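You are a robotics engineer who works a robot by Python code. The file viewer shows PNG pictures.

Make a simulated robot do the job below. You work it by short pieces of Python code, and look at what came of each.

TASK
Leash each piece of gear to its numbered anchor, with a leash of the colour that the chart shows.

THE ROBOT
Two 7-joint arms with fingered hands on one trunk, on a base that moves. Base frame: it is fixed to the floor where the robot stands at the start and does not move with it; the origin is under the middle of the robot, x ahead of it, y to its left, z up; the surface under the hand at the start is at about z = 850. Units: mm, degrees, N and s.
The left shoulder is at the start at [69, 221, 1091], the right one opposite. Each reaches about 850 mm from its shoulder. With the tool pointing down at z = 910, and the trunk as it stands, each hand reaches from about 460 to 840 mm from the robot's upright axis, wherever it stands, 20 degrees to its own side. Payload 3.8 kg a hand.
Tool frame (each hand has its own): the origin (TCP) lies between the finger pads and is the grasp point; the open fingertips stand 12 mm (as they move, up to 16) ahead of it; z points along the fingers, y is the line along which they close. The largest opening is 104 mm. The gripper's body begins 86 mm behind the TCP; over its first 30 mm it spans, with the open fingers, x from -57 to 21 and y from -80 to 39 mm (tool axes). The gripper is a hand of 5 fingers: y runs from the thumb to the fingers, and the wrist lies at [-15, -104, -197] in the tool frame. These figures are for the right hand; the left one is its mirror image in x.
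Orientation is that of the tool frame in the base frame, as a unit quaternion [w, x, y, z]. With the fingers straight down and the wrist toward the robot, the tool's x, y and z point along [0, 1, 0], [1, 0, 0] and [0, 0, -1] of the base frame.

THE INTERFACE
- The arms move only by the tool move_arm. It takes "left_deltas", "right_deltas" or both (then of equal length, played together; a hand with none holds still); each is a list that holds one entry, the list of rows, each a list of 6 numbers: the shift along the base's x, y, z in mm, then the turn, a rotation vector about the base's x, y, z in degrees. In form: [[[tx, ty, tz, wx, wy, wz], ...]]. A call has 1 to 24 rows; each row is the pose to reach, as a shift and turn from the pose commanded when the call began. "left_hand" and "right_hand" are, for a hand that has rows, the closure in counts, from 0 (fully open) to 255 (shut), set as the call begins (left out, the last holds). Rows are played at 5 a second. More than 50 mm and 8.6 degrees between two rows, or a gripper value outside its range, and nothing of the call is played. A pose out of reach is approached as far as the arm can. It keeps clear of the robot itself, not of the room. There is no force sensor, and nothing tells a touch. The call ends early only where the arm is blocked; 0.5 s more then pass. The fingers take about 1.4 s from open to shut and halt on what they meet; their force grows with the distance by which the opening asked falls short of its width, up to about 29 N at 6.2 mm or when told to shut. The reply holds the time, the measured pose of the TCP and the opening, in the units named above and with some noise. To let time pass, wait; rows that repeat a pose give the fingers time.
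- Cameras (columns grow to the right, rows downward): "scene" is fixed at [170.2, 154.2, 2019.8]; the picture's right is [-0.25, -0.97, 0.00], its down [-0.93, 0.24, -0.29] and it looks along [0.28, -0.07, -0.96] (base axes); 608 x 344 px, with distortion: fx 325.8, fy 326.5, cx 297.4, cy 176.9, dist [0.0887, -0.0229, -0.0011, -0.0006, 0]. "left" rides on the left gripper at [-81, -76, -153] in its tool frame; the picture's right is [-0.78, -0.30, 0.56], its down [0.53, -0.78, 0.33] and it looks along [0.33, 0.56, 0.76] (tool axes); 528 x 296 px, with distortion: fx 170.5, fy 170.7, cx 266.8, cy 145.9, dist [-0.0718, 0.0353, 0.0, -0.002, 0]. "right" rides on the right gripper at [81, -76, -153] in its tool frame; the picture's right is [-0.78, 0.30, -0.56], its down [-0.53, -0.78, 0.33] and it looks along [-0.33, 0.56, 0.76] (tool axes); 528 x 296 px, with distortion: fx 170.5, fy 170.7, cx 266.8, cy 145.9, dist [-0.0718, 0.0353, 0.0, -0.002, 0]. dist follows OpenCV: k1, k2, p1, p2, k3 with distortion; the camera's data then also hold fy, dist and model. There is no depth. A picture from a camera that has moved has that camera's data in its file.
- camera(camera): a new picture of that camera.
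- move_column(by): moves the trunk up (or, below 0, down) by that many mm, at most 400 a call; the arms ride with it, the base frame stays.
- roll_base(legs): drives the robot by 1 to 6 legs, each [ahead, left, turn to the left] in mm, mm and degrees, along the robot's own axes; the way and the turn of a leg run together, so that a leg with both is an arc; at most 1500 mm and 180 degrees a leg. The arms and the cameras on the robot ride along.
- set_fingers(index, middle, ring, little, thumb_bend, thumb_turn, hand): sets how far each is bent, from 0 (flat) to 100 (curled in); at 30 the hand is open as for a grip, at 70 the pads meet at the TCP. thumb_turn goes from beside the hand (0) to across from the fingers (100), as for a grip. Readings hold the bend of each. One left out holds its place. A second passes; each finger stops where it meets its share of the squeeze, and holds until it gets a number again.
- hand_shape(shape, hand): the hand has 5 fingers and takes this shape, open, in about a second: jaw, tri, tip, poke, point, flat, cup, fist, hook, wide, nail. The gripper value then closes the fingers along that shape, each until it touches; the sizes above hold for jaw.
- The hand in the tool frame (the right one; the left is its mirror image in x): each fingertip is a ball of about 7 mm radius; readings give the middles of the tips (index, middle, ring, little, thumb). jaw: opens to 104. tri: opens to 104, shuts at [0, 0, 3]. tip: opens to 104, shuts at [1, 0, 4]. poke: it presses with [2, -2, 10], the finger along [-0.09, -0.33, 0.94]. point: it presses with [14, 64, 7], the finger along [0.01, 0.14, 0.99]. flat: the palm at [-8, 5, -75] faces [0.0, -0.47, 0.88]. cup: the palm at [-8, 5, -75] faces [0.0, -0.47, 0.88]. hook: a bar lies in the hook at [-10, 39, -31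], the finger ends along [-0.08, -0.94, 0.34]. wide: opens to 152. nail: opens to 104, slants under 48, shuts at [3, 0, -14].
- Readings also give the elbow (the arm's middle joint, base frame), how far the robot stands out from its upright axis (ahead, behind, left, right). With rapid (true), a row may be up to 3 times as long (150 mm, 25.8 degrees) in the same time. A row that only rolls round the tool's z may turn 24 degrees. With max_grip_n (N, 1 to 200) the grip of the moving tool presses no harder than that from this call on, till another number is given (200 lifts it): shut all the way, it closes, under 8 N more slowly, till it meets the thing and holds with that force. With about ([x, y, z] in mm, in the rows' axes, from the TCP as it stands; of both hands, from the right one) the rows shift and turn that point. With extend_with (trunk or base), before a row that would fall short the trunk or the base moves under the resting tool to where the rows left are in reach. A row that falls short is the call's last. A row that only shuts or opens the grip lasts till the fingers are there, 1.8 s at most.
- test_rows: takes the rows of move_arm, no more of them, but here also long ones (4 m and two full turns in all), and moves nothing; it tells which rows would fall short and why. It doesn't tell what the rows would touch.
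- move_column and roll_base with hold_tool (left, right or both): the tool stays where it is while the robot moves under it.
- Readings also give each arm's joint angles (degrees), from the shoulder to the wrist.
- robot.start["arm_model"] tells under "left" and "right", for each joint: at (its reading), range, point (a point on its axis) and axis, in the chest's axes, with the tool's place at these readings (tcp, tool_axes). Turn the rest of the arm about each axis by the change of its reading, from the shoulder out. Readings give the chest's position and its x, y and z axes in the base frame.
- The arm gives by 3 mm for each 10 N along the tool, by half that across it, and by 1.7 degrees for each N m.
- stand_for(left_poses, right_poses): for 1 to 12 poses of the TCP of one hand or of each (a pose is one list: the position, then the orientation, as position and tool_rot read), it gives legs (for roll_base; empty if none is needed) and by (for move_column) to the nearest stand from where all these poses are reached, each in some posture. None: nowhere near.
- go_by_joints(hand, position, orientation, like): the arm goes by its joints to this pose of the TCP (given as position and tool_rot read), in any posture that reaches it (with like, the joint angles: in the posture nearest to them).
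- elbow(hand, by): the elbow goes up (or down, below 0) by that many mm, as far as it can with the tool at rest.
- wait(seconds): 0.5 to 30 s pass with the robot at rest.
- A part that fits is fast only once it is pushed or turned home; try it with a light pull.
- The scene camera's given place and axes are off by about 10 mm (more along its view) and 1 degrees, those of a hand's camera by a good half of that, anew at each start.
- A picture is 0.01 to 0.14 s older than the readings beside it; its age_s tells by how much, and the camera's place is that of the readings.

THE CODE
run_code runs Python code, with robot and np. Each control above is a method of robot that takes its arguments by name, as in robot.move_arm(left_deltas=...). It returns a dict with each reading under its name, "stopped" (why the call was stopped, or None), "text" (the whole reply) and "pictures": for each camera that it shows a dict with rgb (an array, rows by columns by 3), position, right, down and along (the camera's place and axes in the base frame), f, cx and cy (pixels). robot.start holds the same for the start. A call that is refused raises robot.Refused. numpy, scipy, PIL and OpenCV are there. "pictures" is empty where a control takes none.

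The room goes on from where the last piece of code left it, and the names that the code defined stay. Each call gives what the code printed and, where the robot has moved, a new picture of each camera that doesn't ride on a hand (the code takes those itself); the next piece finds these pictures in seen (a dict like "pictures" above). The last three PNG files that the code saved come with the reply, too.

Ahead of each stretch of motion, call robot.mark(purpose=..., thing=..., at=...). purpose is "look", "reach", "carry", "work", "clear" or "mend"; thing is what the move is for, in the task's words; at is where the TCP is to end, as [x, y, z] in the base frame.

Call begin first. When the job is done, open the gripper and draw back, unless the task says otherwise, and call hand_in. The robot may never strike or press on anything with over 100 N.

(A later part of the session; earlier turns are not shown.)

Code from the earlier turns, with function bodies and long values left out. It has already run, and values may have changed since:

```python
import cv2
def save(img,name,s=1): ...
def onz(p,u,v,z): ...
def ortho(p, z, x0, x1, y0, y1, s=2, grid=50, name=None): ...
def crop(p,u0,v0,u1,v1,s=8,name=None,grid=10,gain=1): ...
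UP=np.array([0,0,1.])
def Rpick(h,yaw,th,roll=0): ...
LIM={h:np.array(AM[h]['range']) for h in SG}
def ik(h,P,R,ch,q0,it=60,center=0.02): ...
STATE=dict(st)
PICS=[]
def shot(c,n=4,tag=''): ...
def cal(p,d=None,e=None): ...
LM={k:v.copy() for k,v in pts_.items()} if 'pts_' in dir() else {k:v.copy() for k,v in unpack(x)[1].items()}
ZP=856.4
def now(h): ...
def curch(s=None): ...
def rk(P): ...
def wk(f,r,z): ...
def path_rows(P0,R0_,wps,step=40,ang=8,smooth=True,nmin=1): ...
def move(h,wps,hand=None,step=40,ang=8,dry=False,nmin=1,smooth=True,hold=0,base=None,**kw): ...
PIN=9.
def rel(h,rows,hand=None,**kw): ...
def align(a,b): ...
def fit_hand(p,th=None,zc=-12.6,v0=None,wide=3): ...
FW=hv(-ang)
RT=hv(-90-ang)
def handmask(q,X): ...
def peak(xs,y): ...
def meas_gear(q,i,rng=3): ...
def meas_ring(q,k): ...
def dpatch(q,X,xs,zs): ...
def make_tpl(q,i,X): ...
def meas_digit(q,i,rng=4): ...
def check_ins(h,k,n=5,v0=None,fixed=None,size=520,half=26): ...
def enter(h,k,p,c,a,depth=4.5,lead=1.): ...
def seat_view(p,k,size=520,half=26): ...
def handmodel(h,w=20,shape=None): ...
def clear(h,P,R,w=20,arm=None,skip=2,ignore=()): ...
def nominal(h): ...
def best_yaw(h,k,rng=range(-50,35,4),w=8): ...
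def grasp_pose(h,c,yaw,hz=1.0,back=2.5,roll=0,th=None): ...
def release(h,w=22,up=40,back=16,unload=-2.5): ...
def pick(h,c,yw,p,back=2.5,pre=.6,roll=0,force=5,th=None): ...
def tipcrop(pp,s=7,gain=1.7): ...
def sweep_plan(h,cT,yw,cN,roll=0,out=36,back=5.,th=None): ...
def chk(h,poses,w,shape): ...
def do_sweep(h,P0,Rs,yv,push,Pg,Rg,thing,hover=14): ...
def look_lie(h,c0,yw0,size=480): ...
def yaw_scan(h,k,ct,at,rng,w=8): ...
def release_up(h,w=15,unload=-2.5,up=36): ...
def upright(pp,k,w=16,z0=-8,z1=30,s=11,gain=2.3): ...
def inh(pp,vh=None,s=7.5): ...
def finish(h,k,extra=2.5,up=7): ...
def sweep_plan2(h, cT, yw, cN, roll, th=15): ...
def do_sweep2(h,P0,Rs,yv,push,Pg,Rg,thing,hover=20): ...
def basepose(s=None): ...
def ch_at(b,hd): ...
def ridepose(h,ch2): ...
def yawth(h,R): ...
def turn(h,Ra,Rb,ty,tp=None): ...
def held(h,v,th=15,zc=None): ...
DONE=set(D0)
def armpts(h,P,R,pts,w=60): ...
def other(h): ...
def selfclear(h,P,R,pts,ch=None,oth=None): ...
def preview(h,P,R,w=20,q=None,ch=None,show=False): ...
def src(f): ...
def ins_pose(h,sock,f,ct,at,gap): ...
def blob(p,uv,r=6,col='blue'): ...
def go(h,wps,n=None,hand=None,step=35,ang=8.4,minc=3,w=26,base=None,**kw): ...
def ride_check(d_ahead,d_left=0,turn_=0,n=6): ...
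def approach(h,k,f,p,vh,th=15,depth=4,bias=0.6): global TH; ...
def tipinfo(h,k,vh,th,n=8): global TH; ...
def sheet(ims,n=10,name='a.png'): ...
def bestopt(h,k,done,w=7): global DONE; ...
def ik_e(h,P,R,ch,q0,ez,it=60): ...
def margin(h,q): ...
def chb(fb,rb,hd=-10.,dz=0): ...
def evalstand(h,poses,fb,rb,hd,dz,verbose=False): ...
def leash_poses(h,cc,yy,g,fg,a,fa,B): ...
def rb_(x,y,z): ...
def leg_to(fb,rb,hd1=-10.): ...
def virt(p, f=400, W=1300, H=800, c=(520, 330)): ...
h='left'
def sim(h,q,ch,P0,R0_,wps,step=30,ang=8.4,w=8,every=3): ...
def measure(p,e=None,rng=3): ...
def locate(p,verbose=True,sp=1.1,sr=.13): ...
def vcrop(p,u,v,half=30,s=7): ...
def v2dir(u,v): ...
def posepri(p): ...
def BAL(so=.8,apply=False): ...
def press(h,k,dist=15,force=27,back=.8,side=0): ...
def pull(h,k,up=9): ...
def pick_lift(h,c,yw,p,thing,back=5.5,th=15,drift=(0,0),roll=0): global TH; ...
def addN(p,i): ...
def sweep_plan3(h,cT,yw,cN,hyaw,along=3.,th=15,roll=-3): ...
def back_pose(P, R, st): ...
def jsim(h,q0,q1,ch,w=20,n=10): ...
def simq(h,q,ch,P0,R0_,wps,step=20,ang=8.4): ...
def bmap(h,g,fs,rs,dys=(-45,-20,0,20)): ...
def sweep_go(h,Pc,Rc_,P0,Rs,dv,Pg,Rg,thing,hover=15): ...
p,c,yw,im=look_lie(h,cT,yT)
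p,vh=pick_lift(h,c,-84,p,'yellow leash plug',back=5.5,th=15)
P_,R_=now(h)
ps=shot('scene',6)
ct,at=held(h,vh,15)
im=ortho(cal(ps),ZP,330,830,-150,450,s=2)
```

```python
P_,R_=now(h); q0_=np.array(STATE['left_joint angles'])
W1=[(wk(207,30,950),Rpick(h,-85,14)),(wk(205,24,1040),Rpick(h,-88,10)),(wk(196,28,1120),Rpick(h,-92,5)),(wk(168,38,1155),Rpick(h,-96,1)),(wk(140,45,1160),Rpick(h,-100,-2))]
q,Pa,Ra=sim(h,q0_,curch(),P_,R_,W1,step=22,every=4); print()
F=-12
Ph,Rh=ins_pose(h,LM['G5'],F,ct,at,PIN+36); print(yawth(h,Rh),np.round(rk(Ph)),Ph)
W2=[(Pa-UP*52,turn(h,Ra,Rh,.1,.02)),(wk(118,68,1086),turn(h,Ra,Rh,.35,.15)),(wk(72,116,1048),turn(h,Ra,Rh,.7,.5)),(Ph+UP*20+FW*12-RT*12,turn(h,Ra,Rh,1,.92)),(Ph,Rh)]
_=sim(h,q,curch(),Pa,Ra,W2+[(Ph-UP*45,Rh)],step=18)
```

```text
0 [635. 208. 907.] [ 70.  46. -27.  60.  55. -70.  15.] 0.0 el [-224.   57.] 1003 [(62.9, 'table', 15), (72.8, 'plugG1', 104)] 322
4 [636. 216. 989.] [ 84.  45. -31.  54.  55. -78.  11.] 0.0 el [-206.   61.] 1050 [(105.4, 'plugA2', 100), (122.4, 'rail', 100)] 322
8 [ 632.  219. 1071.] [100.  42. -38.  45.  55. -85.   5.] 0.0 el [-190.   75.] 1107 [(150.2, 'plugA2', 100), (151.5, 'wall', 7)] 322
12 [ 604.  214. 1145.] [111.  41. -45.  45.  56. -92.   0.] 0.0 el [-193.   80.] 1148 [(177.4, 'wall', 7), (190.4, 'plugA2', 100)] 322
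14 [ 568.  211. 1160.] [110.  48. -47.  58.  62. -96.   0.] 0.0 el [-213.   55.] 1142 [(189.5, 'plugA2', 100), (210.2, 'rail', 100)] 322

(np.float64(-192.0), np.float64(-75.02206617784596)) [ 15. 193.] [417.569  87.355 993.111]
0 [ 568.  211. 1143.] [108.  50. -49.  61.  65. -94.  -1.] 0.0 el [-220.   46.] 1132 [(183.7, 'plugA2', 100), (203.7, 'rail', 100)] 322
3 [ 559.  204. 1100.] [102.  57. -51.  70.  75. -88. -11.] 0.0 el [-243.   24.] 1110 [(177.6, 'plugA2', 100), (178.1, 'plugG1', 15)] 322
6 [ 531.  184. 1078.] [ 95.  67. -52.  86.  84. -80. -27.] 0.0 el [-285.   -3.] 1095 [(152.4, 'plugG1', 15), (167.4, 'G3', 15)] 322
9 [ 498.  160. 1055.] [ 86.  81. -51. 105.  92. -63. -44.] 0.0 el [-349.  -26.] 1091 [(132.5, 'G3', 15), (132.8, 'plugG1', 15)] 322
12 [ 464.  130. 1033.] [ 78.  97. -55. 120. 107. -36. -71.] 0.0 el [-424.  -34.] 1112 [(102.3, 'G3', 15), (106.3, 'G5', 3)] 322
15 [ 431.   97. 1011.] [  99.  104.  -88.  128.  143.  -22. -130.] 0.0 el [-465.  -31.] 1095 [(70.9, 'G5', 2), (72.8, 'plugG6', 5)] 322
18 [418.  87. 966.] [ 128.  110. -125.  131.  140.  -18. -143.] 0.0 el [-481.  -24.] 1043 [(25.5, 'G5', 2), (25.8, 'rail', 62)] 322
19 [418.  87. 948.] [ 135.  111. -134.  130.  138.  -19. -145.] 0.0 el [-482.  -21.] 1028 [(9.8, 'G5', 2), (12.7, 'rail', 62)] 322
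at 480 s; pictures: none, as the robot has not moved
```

```python
print([j['range'] for j in robot.start['arm_model']['left']['joints']] if 'joints' in robot.start['arm_model']['left'] else robot.start['arm_model']['left'].keys())
def mkW2(Pa,Ra,Ph,Rh,prof):
    pts=[Pa-UP*52,wk(118,68,1086),wk(72,116,1048),Ph+UP*20+FW*12-RT*12]
    return [(x,turn(h,Ra,Rh,*t)) for x,t in zip(pts,prof)]+[(Ph,Rh)]
profs={'std':[(.1,.02),(.35,.15),(.7,.5),(1,.92)],'pitch':[(.05,.12),(.2,.4),(.55,.75),(.95,1)],'yaw':[(.25,0),(.6,.08),(.9,.4),(1,.9)]}
for F in (-12,0,10):
  Ph,Rh=ins_pose(h,LM['G5'],F,ct,at,PIN+36)
  for st in ((-485,482,-9.9),(-530,482,-9.9)):
    ch=chb(*st)
    for ez in (None,1080,1030):
        qq=ik(h,Pa,Ra,ch,q,it=40,center=.004)[0] if ez is None else ik_e(h,Pa,Ra,ch,q,ez)[0]
        print(F,st,ez,qq.round(),[ (k,simq(h,qq,ch,Pa,Ra,mkW2(Pa,Ra,Ph,Rh,v)+[(Ph-UP*45,Rh)])) for k,v in profs.items()])
```

```text
dict_keys(['at', 'range', 'point', 'axis', 'slides', 'tcp', 'tool_axes'])
-12 (-485, 482, -9.9) None [112.  49. -52.  58.  65. -95.   1.] [('std', ([131, 110, -131, 130, 142, -18, -149], 13, 186, 0, 1035)), ('pitch', ([135, 112, -134, 130, 138, -19, -145], 11, 186, 0, 1027)), ('yaw', ([130, 110, -130, 130, 145, -18, -151], 12, 186, 0, 1039))]
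-12 (-485, 482, -9.9) 1080 [  98.   26.    2.   58.   14. -110.  -17.] [('std', ([-1, 27, 29, 130, 88, -61, -119], 6, 242, 0, 838)), ('pitch', ([-5, 33, 28, 130, 92, -54, -119], 6, 242, 0, 858)), ('yaw', ([-2, 28, 29, 130, 89, -60, -119], 3, 231, 0, 842))]
-12 (-485, 482, -9.9) 1030 [  99.   20.   10.   58.    4. -110.  -22.] [('std', ([1, 23, 30, 130, 86, -65, -119], 2, 275, 0, 829)), ('pitch', ([0, 25, 29, 130, 87, -63, -119], 5, 303, 0, 835)), ('yaw', ([0, 26, 29, 130, 87, -62, -119], 0, 248, 4, 835))]
-12 (-530, 482, -9.9) None [117.  37. -52.  37.  59. -90.  -7.] [('std', ([132, 98, -133, 122, 164, -15, -166], 0, 186, 3, 1064)), ('pitch', ([133, 99, -135, 122, 163, -15, -165], 1, 186, 0, 1063)), ('yaw', ([132, 98, -133, 122, 164, -15, -166], 0, 186, 7, 1064))]
-12 (-530, 482, -9.9) 1080 [109.  23.  -2.  37.  12. -98. -19.] [('std', ([8, 29, 22, 122, 85, -60, -118], 11, 271, 0, 841)), ('pitch', ([5, 37, 20, 122, 90, -52, -118], 15, 262, 0, 863)), ('yaw', ([9, 28, 22, 122, 84, -61, -118], 5, 272, 0, 838))]
-12 (-530, 482, -9.9) 1030 [109.  25.  -7.  37.  17. -98. -17.] [('std', ([7, 32, 22, 122, 87, -58, -118], 13, 255, 0, 847)), ('pitch', ([2, 42, 20, 122, 93, -47, -118], 16, 236, 0, 880)), ('yaw', ([8, 30, 22, 122, 86, -59, -118], 7, 260, 0, 844))]
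0 (-485, 482, -9.9) None [112.  49. -52.  58.  65. -95.   1.] [('std', ([121, 109, -125, 137, 36, -4, -41], 5, 186, 0, 1053)), ('pitch', ([114, 107, -118, 137, 5, -3, -7], 5, 186, 0, 1065)), ('yaw', ([41, 109, -54, 137, 106, 19, -97], 5, 186, 1, 1164))]
0 (-485, 482, -9.9) 1080 [  98.   26.    2.   58.   14. -110.  -17.] [('std', ([-8, 29, 26, 137, 72, -48, -104], 5, 244, 0, 848)), ('pitch', ([-15, 41, 27, 137, 74, -36, -98], 5, 239, 0, 891)), ('yaw', ([-7, 29, 26, 137, 72, -48, -104], 4, 237, 0, 848))]
0 (-485, 482, -9.9) 1030 [  99.   20.   10.   58.    4. -110.  -22.] [('std', ([-4, 23, 26, 137, 70, -53, -106], 2, 284, 0, 831)), ('pitch', ([-7, 27, 26, 137, 71, -49, -104], 5, 305, 0, 843)), ('yaw', ([-5, 25, 26, 137, 70, -52, -106], 0, 261, 4, 836))]
0 (-530, 482, -9.9) None [117.  37. -52.  37.  59. -90.  -7.] [('std', ([129, 99, -132, 129, 2, -5, -2], 13, 186, 0, 1064)), ('pitch', ([119, 98, -122, 129, -17, -5, 18], 13, 186, 0, 1073)), ('yaw', ([129, 99, -132, 129, 1, -5, -1], 13, 186, 0, 1065))]
0 (-530, 482, -9.9) 1080 [109.  23.  -2.  37.  12. -98. -19.] [('std', ([3, 32, 19, 129, 68, -47, -102], 12, 273, 0, 848)), ('pitch', ([-3, 46, 17, 129, 71, -34, -94], 13, 252, 0, 896)), ('yaw', ([4, 29, 19, 129, 68, -49, -103], 7, 275, 0, 841))]
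0 (-530, 482, -9.9) 1030 [109.  25.  -7.  37.  17. -98. -17.] [('std', ([1, 36, 18, 129, 69, -43, -100], 13, 254, 0, 860)), ('pitch', ([-8, 56, 18, 129, 71, -25, -88], 13, 224, 0, 936)), ('yaw', ([2, 33, 19, 129, 68, -46, -101], 9, 260, 0, 850))]
10 (-485, 482, -9.9) None [112.  49. -52.  58.  65. -95.   1.] [('std', ([94, 103, -103, 142, -22, -22, 23], 0, 186, 0, 1091)), ('pitch', ([88, 103, -97, 142, -24, -22, 26], 0, 186, 0, 1097)), ('yaw', ([94, 103, -102, 142, -22, -22, 23], 0, 186, 0, 1091))]
10 (-485, 482, -9.9) 1080 [  98.   26.    2.   58.   14. -110.  -17.] [('std', ([-11, 33, 22, 142, 49, -40, -82], 0, 246, 0, 861)), ('pitch', ([-17, 45, 23, 142, 43, -32, -68], 0, 233, 0, 905)), ('yaw', ([-11, 32, 22, 142, 49, -41, -82], 0, 237, 0, 859))]
10 (-485, 482, -9.9) 1030 [  99.   20.   10.   58.    4. -110.  -22.] [('std', ([-7, 25, 22, 142, 50, -46, -89], 0, 292, 0, 837)), ('pitch', ([-10, 30, 22, 142, 49, -42, -84], 0, 304, 0, 853)), ('yaw', ([-8, 27, 22, 142, 50, -45, -87], 0, 268, 2, 842))]
10 (-530, 482, -9.9) None [117.  37. -52.  37.  59. -90.  -7.] [('std', ([73, 94, -79, 134, -19, -23, 25], 8, 186, 0, 1093)), ('pitch', ([76, 94, -83, 134, -19, -23, 24], 8, 186, 0, 1092)), ('yaw', ([68, 94, -74, 134, -20, -23, 26], 8, 186, 0, 1095))]
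10 (-530, 482, -9.9) 1080 [109.  23.  -2.  37.  12. -98. -19.] [('std', ([0, 35, 14, 134, 46, -41, -80], 9, 273, 0, 856)), ('pitch', ([-4, 48, 13, 134, 41, -33, -65], 8, 245, 0, 902)), ('yaw', ([1, 33, 14, 134, 46, -43, -82], 8, 273, 0, 849))]
10 (-530, 482, -9.9) 1030 [109.  25.  -7.  37.  17. -98. -17.] [('std', ([-1, 40, 14, 134, 44, -38, -75], 9, 252, 0, 872)), ('pitch', ([-7, 56, 13, 134, 35, -28, -53], 8, 219, 0, 934)), ('yaw', ([0, 37, 14, 134, 45, -40, -78], 9, 257, 0, 861))]
at 480 s; pictures: none, as the robot has not moved
```

```python
F=-12; Ph,Rh=ins_pose(h,LM['G5'],F,ct,at,PIN+36); ch=curch()
for yw_,th_ in ((-100,-2),(-85,5),(-115,-2),(-125,-10),(-100,-20),(-85,-20),(-125,10)):
  for zt in (1160,1135):
    Rq=Rpick(h,yw_,th_)
    W=[(wk(207,30,950),turn(h,R_,Rq,.05)),(wk(205,24,1030),turn(h,R_,Rq,.25)),(wk(196,28,zt-35),turn(h,R_,Rq,.5)),(wk(168,38,zt-4),turn(h,R_,Rq,.8)),(wk(140,45,zt),Rq)]
    o=simq(h,q0_,ch,P_,R_,W)
    def mk(prof):
        pts=[wk(140,45,1108),wk(118,68,1086),wk(72,116,1048),Ph+UP*20+FW*12-RT*12]
        return [(x,turn(h,Rq,Rh,*t)) for x,t in zip(pts,prof)]+[(Ph,Rh),(Ph-UP*45,Rh)]
    print(yw_,th_,zt,o,[(k,simq(h,np.array(o[0],float),ch,W[-1][0],Rq,mk(v))) for k,v in list(profs.items())[:2]])
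for ez in (1130,1120,1110,1100):
    qq=ik_e(h,Pa,Ra,ch,q,ez)[0]; print(ez,qq.round(),[ (k,simq(h,qq,ch,Pa,Ra,mkW2(Pa,Ra,Ph,Rh,v)+[(Ph-UP*45,Rh)])) for k,v in profs.items()])
```

```text
-100 -2 1160 ([109, 47, -45, 58, 60, -97, 0], 18, 276, 0, 1139) [('std', ([131, 110, -131, 130, 143, -18, -149], 13, 185, 0, 1037)), ('pitch', ([35, 110, -49, 130, 56, 23, -50], 11, 185, 0, 1172))]
-100 -2 1135 ([104, 50, -44, 63, 61, -96, 2], 19, 267, 0, 1120) [('std', ([131, 110, -131, 130, 143, -18, -149], 13, 185, 0, 1037)), ('pitch', ([32, 111, -47, 130, 59, 25, -51], 11, 185, 0, 1179))]
-85 5 1160 ([108, 48, -45, 61, 57, -98, 17], 17, 272, 0, 1134) [('std', ([131, 110, -131, 130, 142, -18, -149], 13, 185, 0, 1036)), ('pitch', ([37, 110, -50, 130, 55, 23, -49], 10, 184, 0, 1170))]
-85 5 1135 ([103, 51, -43, 66, 58, -96, 19], 19, 263, 0, 1116) [('std', ([131, 110, -131, 130, 142, -18, -149], 13, 185, 0, 1036)), ('pitch', ([36, 110, -50, 130, 56, 23, -49], 10, 184, 0, 1171))]
-115 -2 1160 ([110, 45, -42, 51, 65, -98, -17], 17, 276, 0, 1145) [('std', ([130, 110, -130, 130, 143, -18, -149], 13, 185, 0, 1038)), ('pitch', ([134, 111, -133, 130, 139, -19, -145], 12, 185, 0, 1029))]
-115 -2 1135 ([105, 48, -41, 56, 67, -96, -15], 19, 272, 0, 1125) [('std', ([130, 110, -130, 130, 143, -18, -149], 13, 185, 0, 1037)), ('pitch', ([134, 111, -133, 130, 138, -19, -145], 12, 185, 0, 1029))]
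-125 -10 1160 ([109, 46, -42, 55, 66, -97, -27], 18, 276, 0, 1140) [('std', ([130, 110, -130, 130, 143, -18, -149], 13, 185, 0, 1037)), ('pitch', ([134, 111, -133, 130, 139, -19, -146], 13, 185, 0, 1030))]
-125 -10 1135 ([104, 49, -41, 60, 68, -95, -26], 20, 268, 0, 1121) [('std', ([131, 110, -130, 130, 143, -18, -149], 13, 185, 0, 1037)), ('pitch', ([134, 111, -133, 130, 139, -19, -145], 13, 185, 0, 1029))]
-100 -20 1160 ([109, 48, -52, 68, 51, -97, -1], 18, 275, 0, 1137) [('std', ([132, 110, -131, 130, 142, -18, -148], 13, 185, 0, 1034)), ('pitch', ([35, 110, -49, 130, 56, 23, -50], 10, 185, 0, 1172))]
-100 -20 1135 ([105, 50, -51, 73, 51, -96, 1], 19, 266, 0, 1121) [('std', ([132, 110, -131, 130, 142, -18, -148], 13, 185, 0, 1035)), ('pitch', ([36, 110, -49, 130, 56, 23, -49], 10, 184, 0, 1172))]
-85 -20 1160 ([112, 44, -56, 65, 43, -102, 11], 13, 276, 0, 1146) [('std', ([132, 111, -132, 130, 141, -18, -147], 13, 185, 0, 1034)), ('pitch', ([40, 109, -53, 130, 52, 22, -47], 9, 184, 0, 1164))]
-85 -20 1135 ([107, 47, -55, 70, 43, -101, 13], 14, 276, 0, 1130) [('std', ([132, 110, -132, 130, 141, -18, -148], 13, 185, 0, 1034)), ('pitch', ([43, 108, -56, 130, 50, 21, -45], 9, 185, 0, 1158))]
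-125 10 1160 ([124, 32, -35, 11, 59, -100, -39], 9, 276, 12, 1214) [('std', ([129, 110, -129, 130, 145, -17, -151], 11, 185, 0, 1040)), ('pitch', ([133, 111, -133, 130, 139, -18, -146], 13, 185, 0, 1031))]
-125 10 1135 ([114, 38, -35, 27, 66, -101, -32], 9, 276, 2, 1166) [('std', ([130, 110, -130, 130, 144, -17, -150], 12, 185, 0, 1039)), ('pitch', ([134, 111, -133, 130, 139, -18, -146], 13, 185, 0, 1030))]
1130 [ 105.   44.  -36.   58.   53. -100.   -2.] [('std', ([130, 110, -130, 130, 143, -18, -149], 13, 185, 0, 1038)), ('pitch', ([34, 111, -48, 130, 57, 24, -50], 11, 185, 0, 1176)), ('yaw', ([129, 110, -129, 130, 145, -17, -151], 10, 185, 0, 1041))]
1120 [ 102.   40.  -26.   58.   45. -103.   -5.] [('std', ([130, 110, -130, 130, 144, -18, -150], 13, 187, 0, 1038)), ('pitch', ([47, 107, -59, 130, 47, 20, -43], 11, 185, 0, 1152)), ('yaw', ([129, 109, -129, 130, 146, -17, -151], 10, 187, 0, 1041))]
1110 [  99.   34.  -13.   58.   32. -107.  -10.] [('std', ([-5, 33, 28, 130, 92, -54, -118], 9, 198, 0, 859)), ('pitch', ([64, 105, -73, 130, 34, 17, -31], 9, 188, 0, 1129)), ('yaw', ([-6, 35, 28, 130, 92, -53, -118], 9, 198, 0, 863))]
1100 [  98.   25.    2.   58.   14. -110.  -17.] [('std', ([-1, 27, 29, 130, 88, -61, -118], 5, 240, 0, 839)), ('pitch', ([-5, 33, 28, 130, 92, -54, -118], 6, 240, 0, 859)), ('yaw', ([-2, 28, 29, 130, 89, -59, -118], 3, 229, 0, 843))]
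at 480 s; pictures: none, as the robot has not moved
```

```python
W1=[(wk(207,30,950),Rpick(h,-85,14)),(wk(205,24,1040),Rpick(h,-88,10)),(wk(196,28,1120),Rpick(h,-92,5)),(wk(168,38,1152),Rpick(h,-96,1)),(wk(140,45,1155),Rpick(h,-100,-2))]
robot.mark(purpose='carry',thing='yellow leash',at=W1[-1][0].round(0).tolist())
r=go(h,W1,step=18,w=8)
import time
ims=[]
for i in range(3):
    p=shot(h,1); ims.append(p['rgb']); time.sleep(.3)
print(fit_hand(p,th=15,v0=vh)[2]); sheet(ims,3,'b.png')
```

```text
preview 18 (59.4, 'table', 15) 0 0.0 [110.  49. -49.  59.  63. -95.   1.]
left at [ 566.9  212.5 1155.2] err [-0.8  1.8  0.2] [0.3 0.3 0.1] w 6.8 q [104, 44, -34, 59, 52, -100, -2] elbow [228.7, 252.6, 1126.6] t 484.2
[-7.383 -1.47   0.051]
at 485 s; pictures: scene, b.png
```

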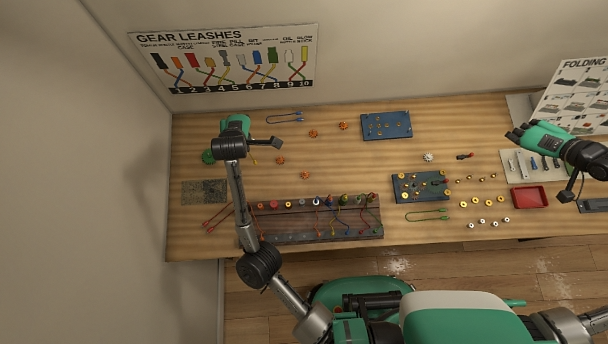

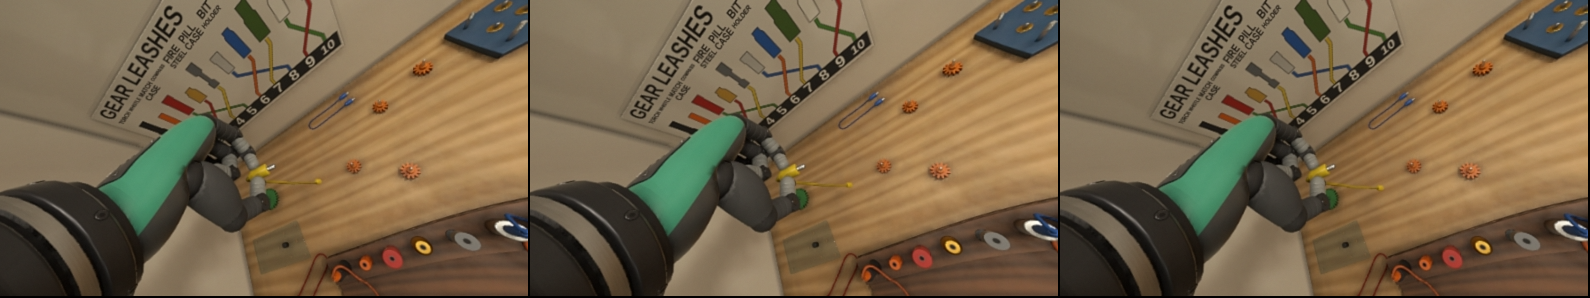

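```python
time.sleep(1.5)
p=shot(h,4); v_=fit_hand(p,th=15,v0=vh)[2]; print(v_)
uv=blob(p,(321,184),12); print(uv,np.round(rk(onz(cal(p),*uv,915))))
vh=.3*vh+.7*v_; ct,at=held(h,vh,15); F=-12
Ph,Rh=ins_pose(h,LM['G5'],F,ct,at,PIN+36); Pa,Ra=now(h); ch=curch(); q=np.array(STATE['left_joint angles'])
def mkW2(Pa,Ra,Ph,Rh,prof):
    pts=[Pa*[1,1,0]+UP*1108,wk(118,68,1086),wk(72,116,1048),Ph+UP*20+FW*12-RT*12]
    return [(x,turn(h,Ra,Rh,*t)) for x,t in zip(pts,prof)]+[(Ph,Rh)]
W2=mkW2(Pa,Ra,Ph,Rh,profs['std'])
for n in (1,2,3):
    o=simq(h,q,ch,Pa,Ra,W2[:n]); print(n,o)
    for ez in (1070,1040,1010,980):
        qq,e,pts=ik_e(h,*W2[n-1],ch,np.array(o[0],float),ez); print('   ',ez,qq.round(),int(pts[3][2]),simq(h,qq,ch,*W2[n-1],W2[n:]+[(Ph-UP*45,Rh)]))
save(p['rgb'],'b.png',1.5)
```

```text
[-7.379 -1.347 -0.352]
[321.279 194.641] [143.  33.]
1 ([97, 50, -38, 65, 62, -95, -8], 16, 262, 0, 1100)
    1070 [  89.   38.  -12.   65.   40. -104.  -16.] 1070 ([-5, 34, 28, 130, 90, -55, -118], 11, 203, 0, 859)
    1040 [  88.   26.    6.   65.   19. -109.  -25.] 1061 ([-1, 27, 29, 130, 86, -62, -118], 4, 248, 0, 839)
    1010 [  88.   31.   -0.   65.   27. -108.  -21.] 1062 ([-2, 29, 28, 130, 87, -59, -118], 7, 230, 0, 846)
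    980 [  88.   30.    0.   65.   26. -108.  -22.] 1062 ([-2, 29, 28, 130, 87, -59, -118], 7, 231, 0, 845)
2 ([91, 58, -40, 78, 75, -90, -24], 17, 238, 0, 1084)
    1070 [ 87.  55. -31.  78.  70. -94. -26.] 1070 ([126, 109, -127, 130, 142, -17, -149], 12, 186, 0, 1047)
    1040 [  80.   44.  -12.   78.   55. -103.  -31.] 1040 ([-4, 32, 28, 130, 89, -56, -118], 12, 211, 0, 854)
    1010 [  79.   25.   10.   78.   27. -114.  -44.] 1020 ([1, 25, 29, 130, 85, -64, -119], 2, 273, 0, 833)
    980 [  80.   22.   13.   78.   22. -115.  -47.] 1020 ([2, 23, 29, 130, 84, -65, -119], 0, 284, 0, 830)
3 ([69, 83, -35, 109, 93, -61, -52], 17, 190, 0, 1084)
    1070 [ 59.  80. -23. 109.  90. -64. -52.] 1069 ([126, 109, -127, 130, 142, -17, -149], 12, 185, 0, 1046)
    1040 [ 50.  73. -10. 109.  85. -70. -52.] 1040 ([-6, 36, 28, 130, 92, -52, -118], 12, 189, 0, 868)
    1010 [ 48.  65.  -3. 109.  80. -77. -53.] 1010 ([-4, 33, 28, 130, 89, -56, -118], 12, 207, 0, 857)
    980 [ 47.  56.   2. 109.  73. -85. -55.] 980 ([-2, 29, 28, 130, 87, -59, -118], 12, 229, 0, 846)
at 487 s; pictures: b.png
```

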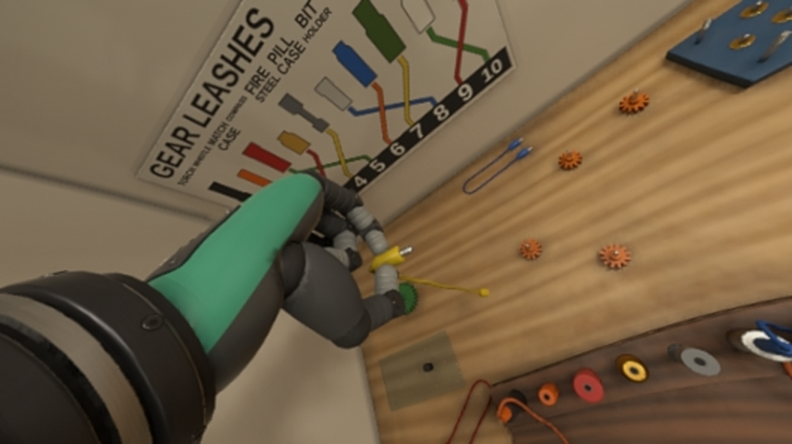

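```python
robot.mark(purpose='carry',thing='yellow leash plug to the fire steel',at=Ph.round(0).tolist())
Pp,Rp=path_rows(Pa,Ra,W2,16,7); print(len(Pp)); n3=int(np.argmin(np.linalg.norm(Pp-W2[2][0],axis=1)))+1; print(n3)
r=go(h,W2,n=n3,step=16,ang=7,w=8)
Pn,Rn=now(h); q=np.array(STATE['left_joint angles'])
print(simq(h,q,ch,Pn,Rn,W2[3:]+[(Ph-UP*45,Rh)]))
for ez in (1050,1030,1010): 
    qq=ik_e(h,Pn,Rn,ch,q,ez)[0]; print(ez,simq(h,qq,ch,Pn,Rn,W2[3:]+[(Ph-UP*45,Rh)]))
p=shot(h,3); save(p['rgb'],'b.png',1.5)
```

```text
20
12
preview 12 (127.5, 'G3', 15) 11 0.0 [ 77.  82. -42. 107.  92. -62. -49.]
left at [ 492.   154.  1050.1] err [ 0.1 -1.6 -0.7] [-0.1  0.1 -0.2] w 7.5 q [56, 73, -15, 107, 85, -71, -49] elbow [114.9, 359.1, 1044.4] t 489.9
([-6, 36, 28, 130, 91, -53, -118], 12, 188, 0, 867)
1050 ([126, 109, -126, 130, 143, -17, -149], 12, 187, 0, 1047)
1030 ([-6, 35, 28, 130, 91, -53, -118], 12, 195, 0, 865)
1010 ([-4, 33, 28, 130, 90, -56, -118], 12, 208, 0, 857)
at 491 s; pictures: scene, b.png
```

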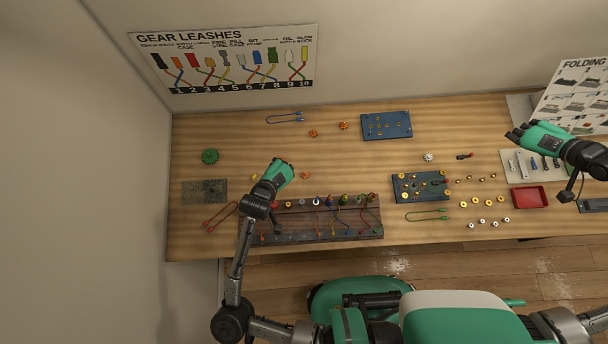

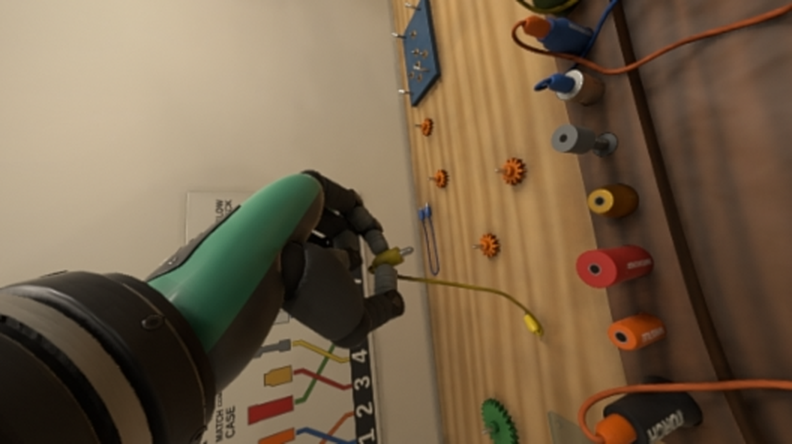

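```python
r=go(h,W2[3:],step=16,ang=7,w=8)
TH=15
p,c_,a_,v_,im=check_ins(h,'G5',v0=vh,size=500,half=40)
ps=shot('scene',4)
sheet([im,cv2.resize(p['rgb'],None,fx=1.7,fy=1.7,interpolation=cv2.INTER_CUBIC),inh(p)],3,'d.png')
```

```text
preview 8 (50.3, 'plugG6', 5) 7 0.0 [  -2.   41.   31.  132.   92.  -54. -109.]
left at [417.2  87.5 992.7] err [-0.1  0.1 -0.6] [-0.3  0.2  0. ] w 7.2 q [95, 107, -92, 132, 159, -15, -155] elbow [-30.7, 392.5, 1099.2] t 497.1
locate ['G3', 'G4', 'A4', 'G5', 'G7', 'G8', 'G9', 'G10'] rms 0.54 shift [-1.8  0.1  3.6] prior [-0.1  1.   1.4] cam shift [-1.69  0.2   3.5  -0.02  0.   -0.2 ]
G5 fit [-7.4 -2.3 -5.6] tip-sock: depth -2.8 left 1.1 up 38.8 lean depth -1.9 left 3.8
at 499 s; pictures: scene, d.png
```

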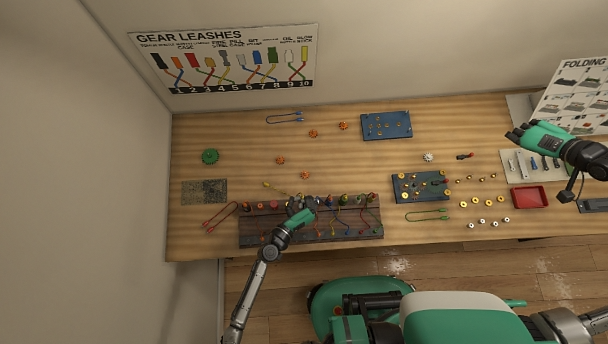

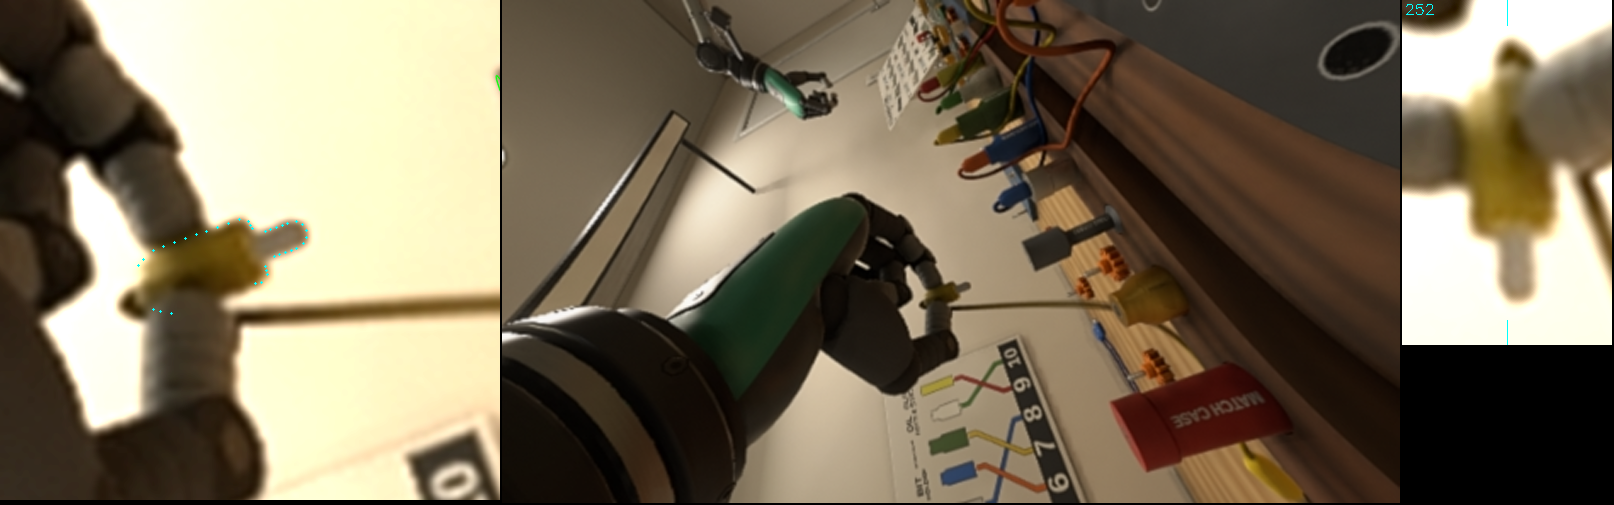

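```python
print(LIM[h].round())
print(robot.test_rows(left_deltas=[[[0,0,-10*i,0,0,0] for i in range(1,8)]])['text'][:400])
Pn,Rn=now(h); q=np.array(STATE['left_joint angles']); ch=curch()
print(simq(h,q,ch,Pn,Rn,[(Pn-UP*58,Rn)]))
for ez in (1150,1120,1060,1020,980,940,900):
    qq,e,pts=ik_e(h,Pn,Rn,ch,q,ez); print(ez,qq.round(),round(e,1),np.round(rk(pts[3])),int(pts[3][2]),simq(h,qq,ch,Pn,Rn,[(Pn-UP*58,Rn)]))
p=shot(h,10); locate(p)
sheet([upright(p,'G5',w=24,z0=-20,z1=70,s=9,gain=1.4),crop(p,270,120,370,220,8,gain=1.6)])
```

```text
[[ -66.  170.]
 [ -23.  147.]
 [-147.  147.]
 [   2.  144.]
 [-164.  164.]
 [-115.  115.]
 [-172.  172.]]
every row is in reach
left fingertips at the last pose, as now bent (base frame): [[401.0, 82.0, 925.0], [370.0, 103.0, 946.0], [367.0, 107.0, 964.0], [365.0, 109.0, 977.0], [405.0, 105.0, 926.0]]
([130, 109, -133, 129, 144, -17, -153], 11, 190, 0, 1041)
1150 [  91.  107.  -89.  132.  164.  -15. -160.] 0.9 [-475.  -29.] 1105 ([129, 109, -132, 129, 145, -16, -154], 9, 190, 0, 1043)
1120 [  91.  107.  -89.  132.  164.  -15. -160.] 0.4 [-475.  -29.] 1105 ([129, 109, -132, 129, 145, -16, -154], 9, 190, 0, 1043)
1060 [ 122.  109. -115.  132.  135.  -19. -135.] 0.0 [-480.  -26.] 1060 ([136, 111, -137, 129, 136, -18, -146], 10, 194, 0, 1027)
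1020 [ 141.  113. -130.  132.  119.  -25. -122.] 0.0 [-481.  -18.] 1020 ([141, 113, -141, 129, 130, -20, -141], 6, 200, 0, 1014)
980 [ 155.  119. -140.  132.  109.  -32. -116.] 0.0 [-477.   -5.] 980 ([144, 115, -143, 129, 125, -22, -137], 4, 206, 0, 1003)
940 [ 165.  127. -146.  132.  101.  -40. -112.] 0.0 [-470.   14.] 940 ([148, 117, -145, 129, 121, -24, -134], 2, 211, 0, 992)
900 [ 170.  131. -147.  132.   98.  -45. -111.] 4.6 [-464.   28.] 919 ([149, 118, -146, 129, 119, -25, -133], 1, 213, 0, 987)
locate ['G3', 'G4', 'A4', 'G5', 'G7', 'G8', 'G9', 'G10'] rms 0.53 shift [-1.8  0.2  3.6] prior [-0.1  1.1  1.5] cam shift [-1.74  0.34  3.49 -0.02 -0.01 -0.21]
at 504 s; pictures: scene, a.png
```

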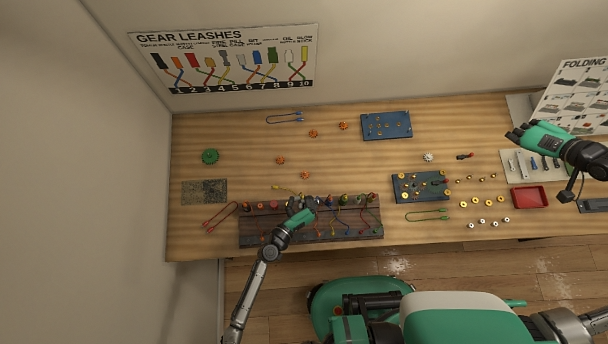

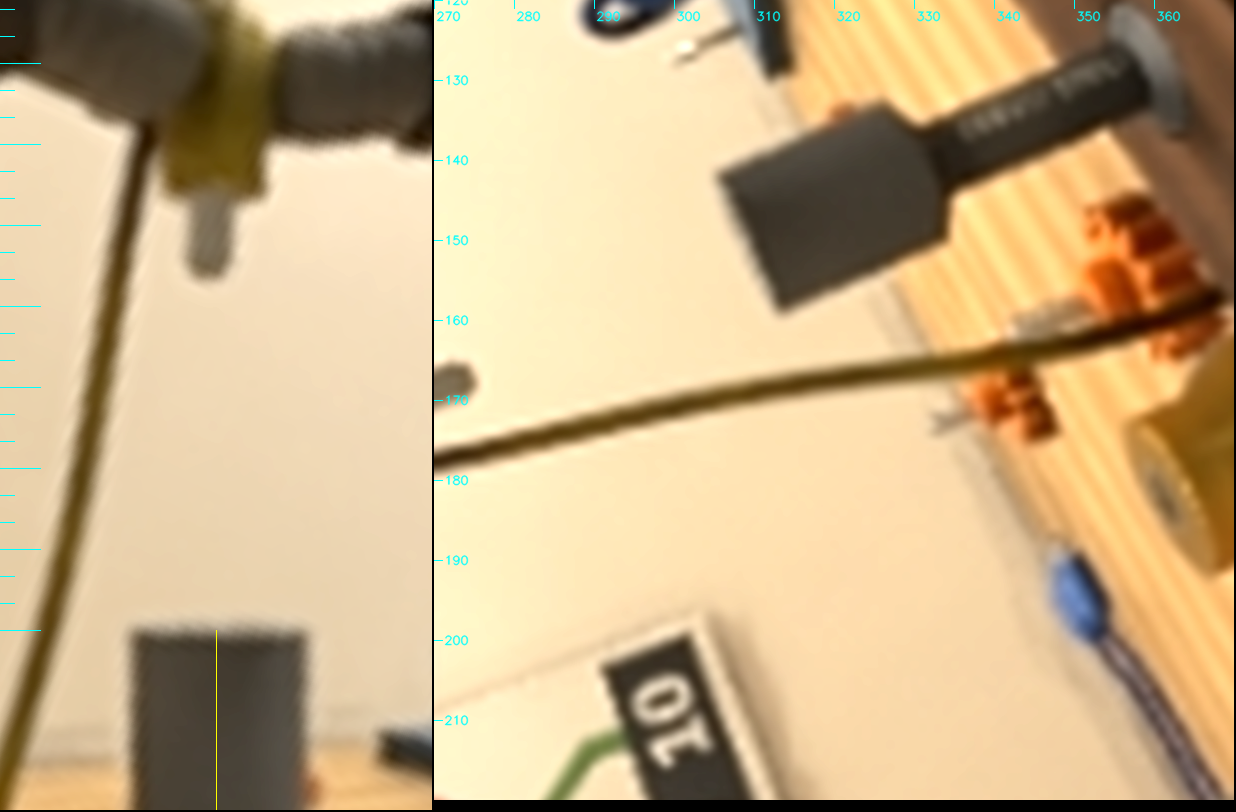

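```python
v_=fit_hand(p,th=15,v0=v_,wide=1.5)[2]; print(v_,held(h,v_,15),held(h,vh,15))
vh=.8*v_+.2*vh
P_,R_,q=locate(p,False); ct,at=held(h,vh,15)
los=(LM['G5']-q['position'])*[1,1,0]; los/=np.linalg.norm(los)
Pi,Ri=ins_pose(h,LM['G5']-los*.3,F,ct,at,PIN+4.5)
r=move(h,[(Pi+UP*13,Ri),(Pi,Ri)],step=9,ang=3,base=(P_,R_))
p,v_,los,lat=tipinfo(h,'G5',vh,15)
sheet([inh(PICS[-2]),inh(p),upright(p,'G5',w=16,z0=-8,z1=34,s=16,gain=1.6)],10)
```

```text
[-7.442 -1.847 -6.2  ] (array([ -7.341,  -1.747, -12.423]), array([-0.96 , -0.108,  0.257])) (array([ -7.264,  -1.328, -12.643]), array([-0.966, -0.021,  0.259]))
left at [420.1  86.8 959.5] err [ 3.2 -0.7 -2.5] [-0.1 -0.2  0.2] w 7.0 q [114, 107, -114, 130, 165, -16, -165] t 509.3
["left joints allow a turn about the tool's z of: [180.0, -20.0]"]
locate ['G4', 'A4', 'G5', 'G6', 'G7', 'G8', 'G9', 'G10'] rms 0.27 shift [-2.9  0.9  2.5] prior [-1.3  1.   0.9] cam shift [-2.63  1.2   2.28 -0.09  0.09 -0.07]
loc [417.3  87.7 962. ] depth -0.0 left 0.3 up 3.8
cam [420.2  86.8 959.6] depth 2.8 left 1.4 up 1.4
read [418.2  88.2 960.1] depth 0.4 left 1.2 up 1.9
fk [418.4  88.5 961.7] depth 0.3 left 1.6 up 3.5
fit [-7.5 -1.7 -5. ] held [ -7.5  -1.6 -12.5] tips [-2.1, 9.9, -14.0] [-2.8, -13.3, -14.5] los [ 0.79 -0.61  0.  ] cam [266. 198. 908.]
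at 510 s; pictures: scene, a.png
```

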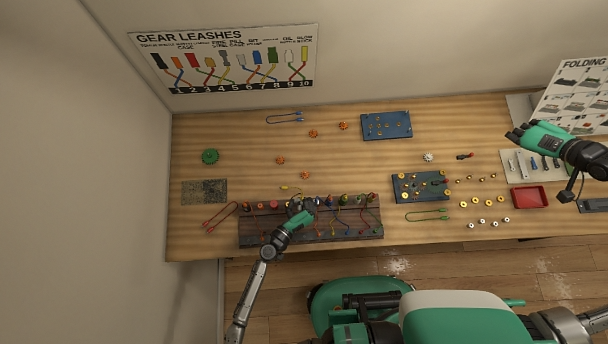

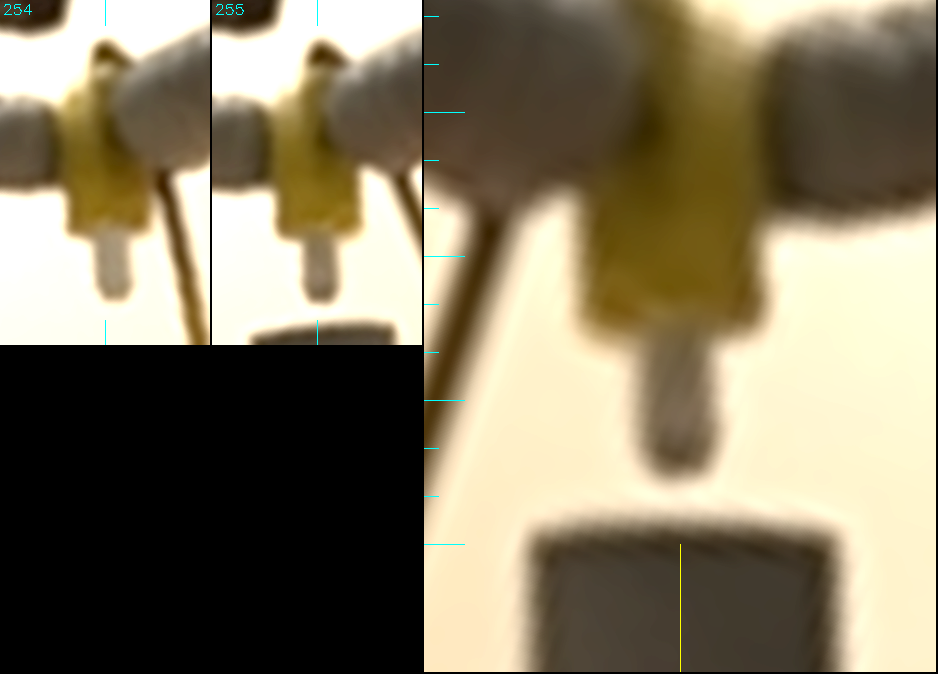

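```python
vh=.3*vh+.7*v_
robot.mark(purpose='work',thing='leash plug into fire steel',at=[417,88,946])
s_=-lat*.4-los*.3
r=rel(h,[s_-UP*2,s_-UP*3.8,s_-UP*5.8,s_-UP*8],max_grip_n=14)
p=shot(h,8); print(locate(p)[0].round(1),STATE['left_joint angles'])
sheet([inh(PICS[-2]),inh(p),upright(p,'G5',w=16,z0=-8,z1=34,s=16,gain=1.6)],10)
```

```text
left at [419.   86.4 951.5] moved [-1.3 -0.4 -8.1] [ 0.2 -0.1  0. ] w 5.7 tips [-2.9, 8.8, -13.3] [-2.9, -11.1, -15.9] t 511.3
locate ['G4', 'N4', 'G5', 'G6', 'G7', 'G8', 'G9', 'G10'] rms 0.28 shift [-2.   0.9  3.8] prior [-0.8  1.9  1.2] cam shift [-1.51  1.39  3.56 -0.15  0.15  0.01]
[417.   87.3 955.3] [121.5, 108.2, -122.3, 129.8, 158.1, -16.5, -160.6]
at 511 s; pictures: scene, a.png
```

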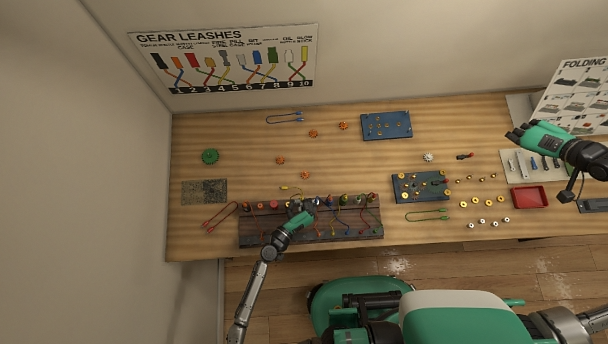

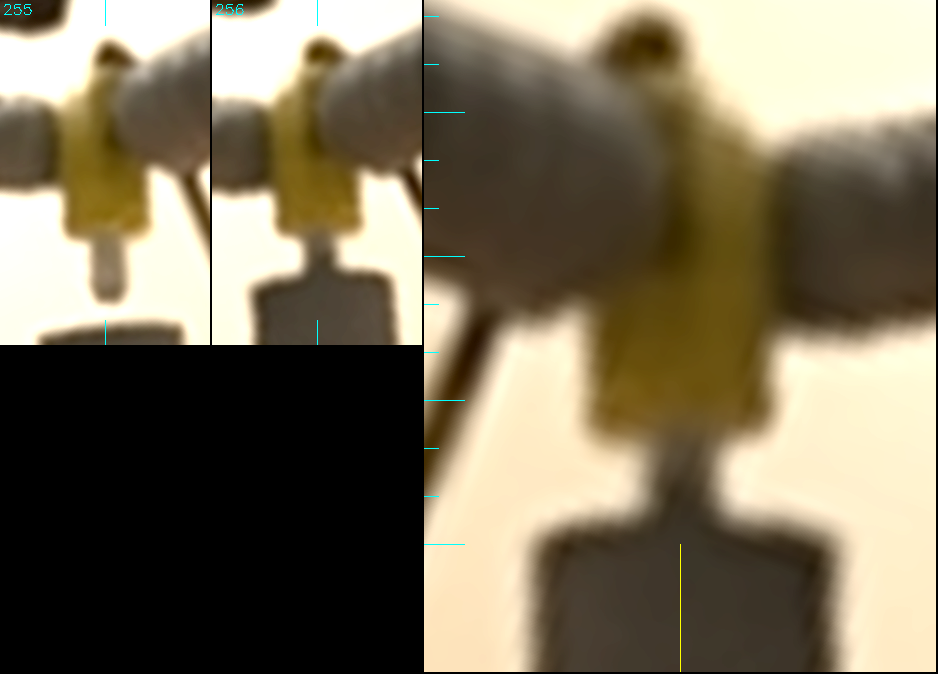

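```python
p=press(h,'G5',13.5,force=28,back=.6); print(STATE['left_joint angles'])
```

```text
left at [416.5  86.4 943.3] moved [-2.4  0.1 -8.2] [-0.1 -0.  -0.1] w 4.0 tips [-4.4, 8.8, -13.3] [0.4, -10.8, -16.2] t 513.2
locate ['G4', 'N4', 'G5', 'G6', 'G7', 'G8', 'G9', 'G10'] rms 0.33 shift [-0.5  1.   2.2] prior [0.1 1.5 0.4] cam shift [-0.31  1.16  2.05 -0.06  0.08 -0.03]
[416.   87.4 945.5]
[130.7, 110.3, -131.6, 129.3, 149.9, -17.7, -155.5]
at 513 s; pictures: scene, a.png
```

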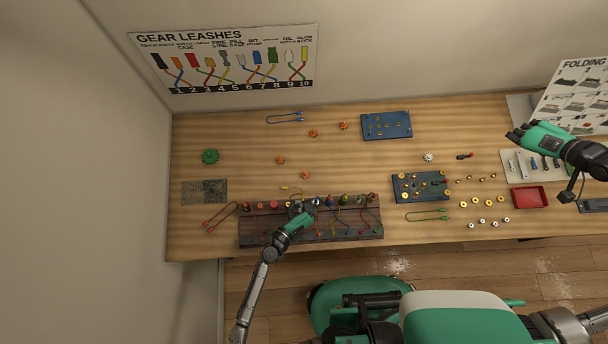

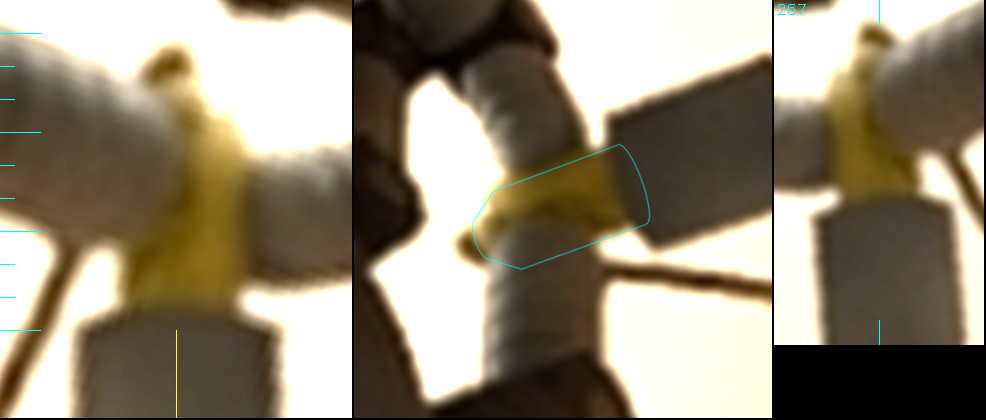

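```python
r=rel(h,[-UP*1.2,-UP*2.2,-UP*2.2,UP*1,UP*3])
p=shot(h,5); print(locate(p)[0].round(1)); im1=upright(p,'G5',gain=1.6); DONE.add('G5')
r=release_up(h,w=17,unload=0,up=44)
p=shot(h,6); locate(p); ps=shot('scene',8); print(STATE['left_joint angles'])
sheet([im1,upright(p,'G5',gain=1.6),seat_view(p,'G5',418),ortho(cal(ps),ZP,380,680,20,300,s=1.6)])
```

```text
left at [416.   87.8 943.4] moved [-0.5  1.4  0.1] [-0.   0.1  0.1] w 4.0 tips [-4.4, 8.8, -13.3] [-1.8, -10.7, -16.8] t 514.7
locate ['G4', 'N4', 'G5', 'G6', 'G7', 'G8', 'G9', 'G10'] rms 0.38 shift [-0.  -0.1  2.9] prior [0.1 0.1 0.8] cam shift [ 0.19 -0.    2.57 -0.03  0.14  0.02]
[416.   87.7 946.4]
left at [410.3  88.6 985.6] moved [-5.7  0.8 42.2] [-0.   0.  -0.2] w 17.4 tips [-3.3, 16.0, -13.9] [-2.0, -15.9, -16.0] t 517.5
locate ['A4', 'G5', 'A5', 'G6', 'G7', 'G8', 'G9', 'G10'] rms 0.32 shift [-1.8  0.4  2. ] prior [-0.8  1.   0.5] cam shift [-1.92  0.28  2.05  0.04 -0.04  0.01]
[129.6, 112.5, -122.7, 132.5, 136.6, -20.8, -136.7]
at 517 s; pictures: scene, a.png
```

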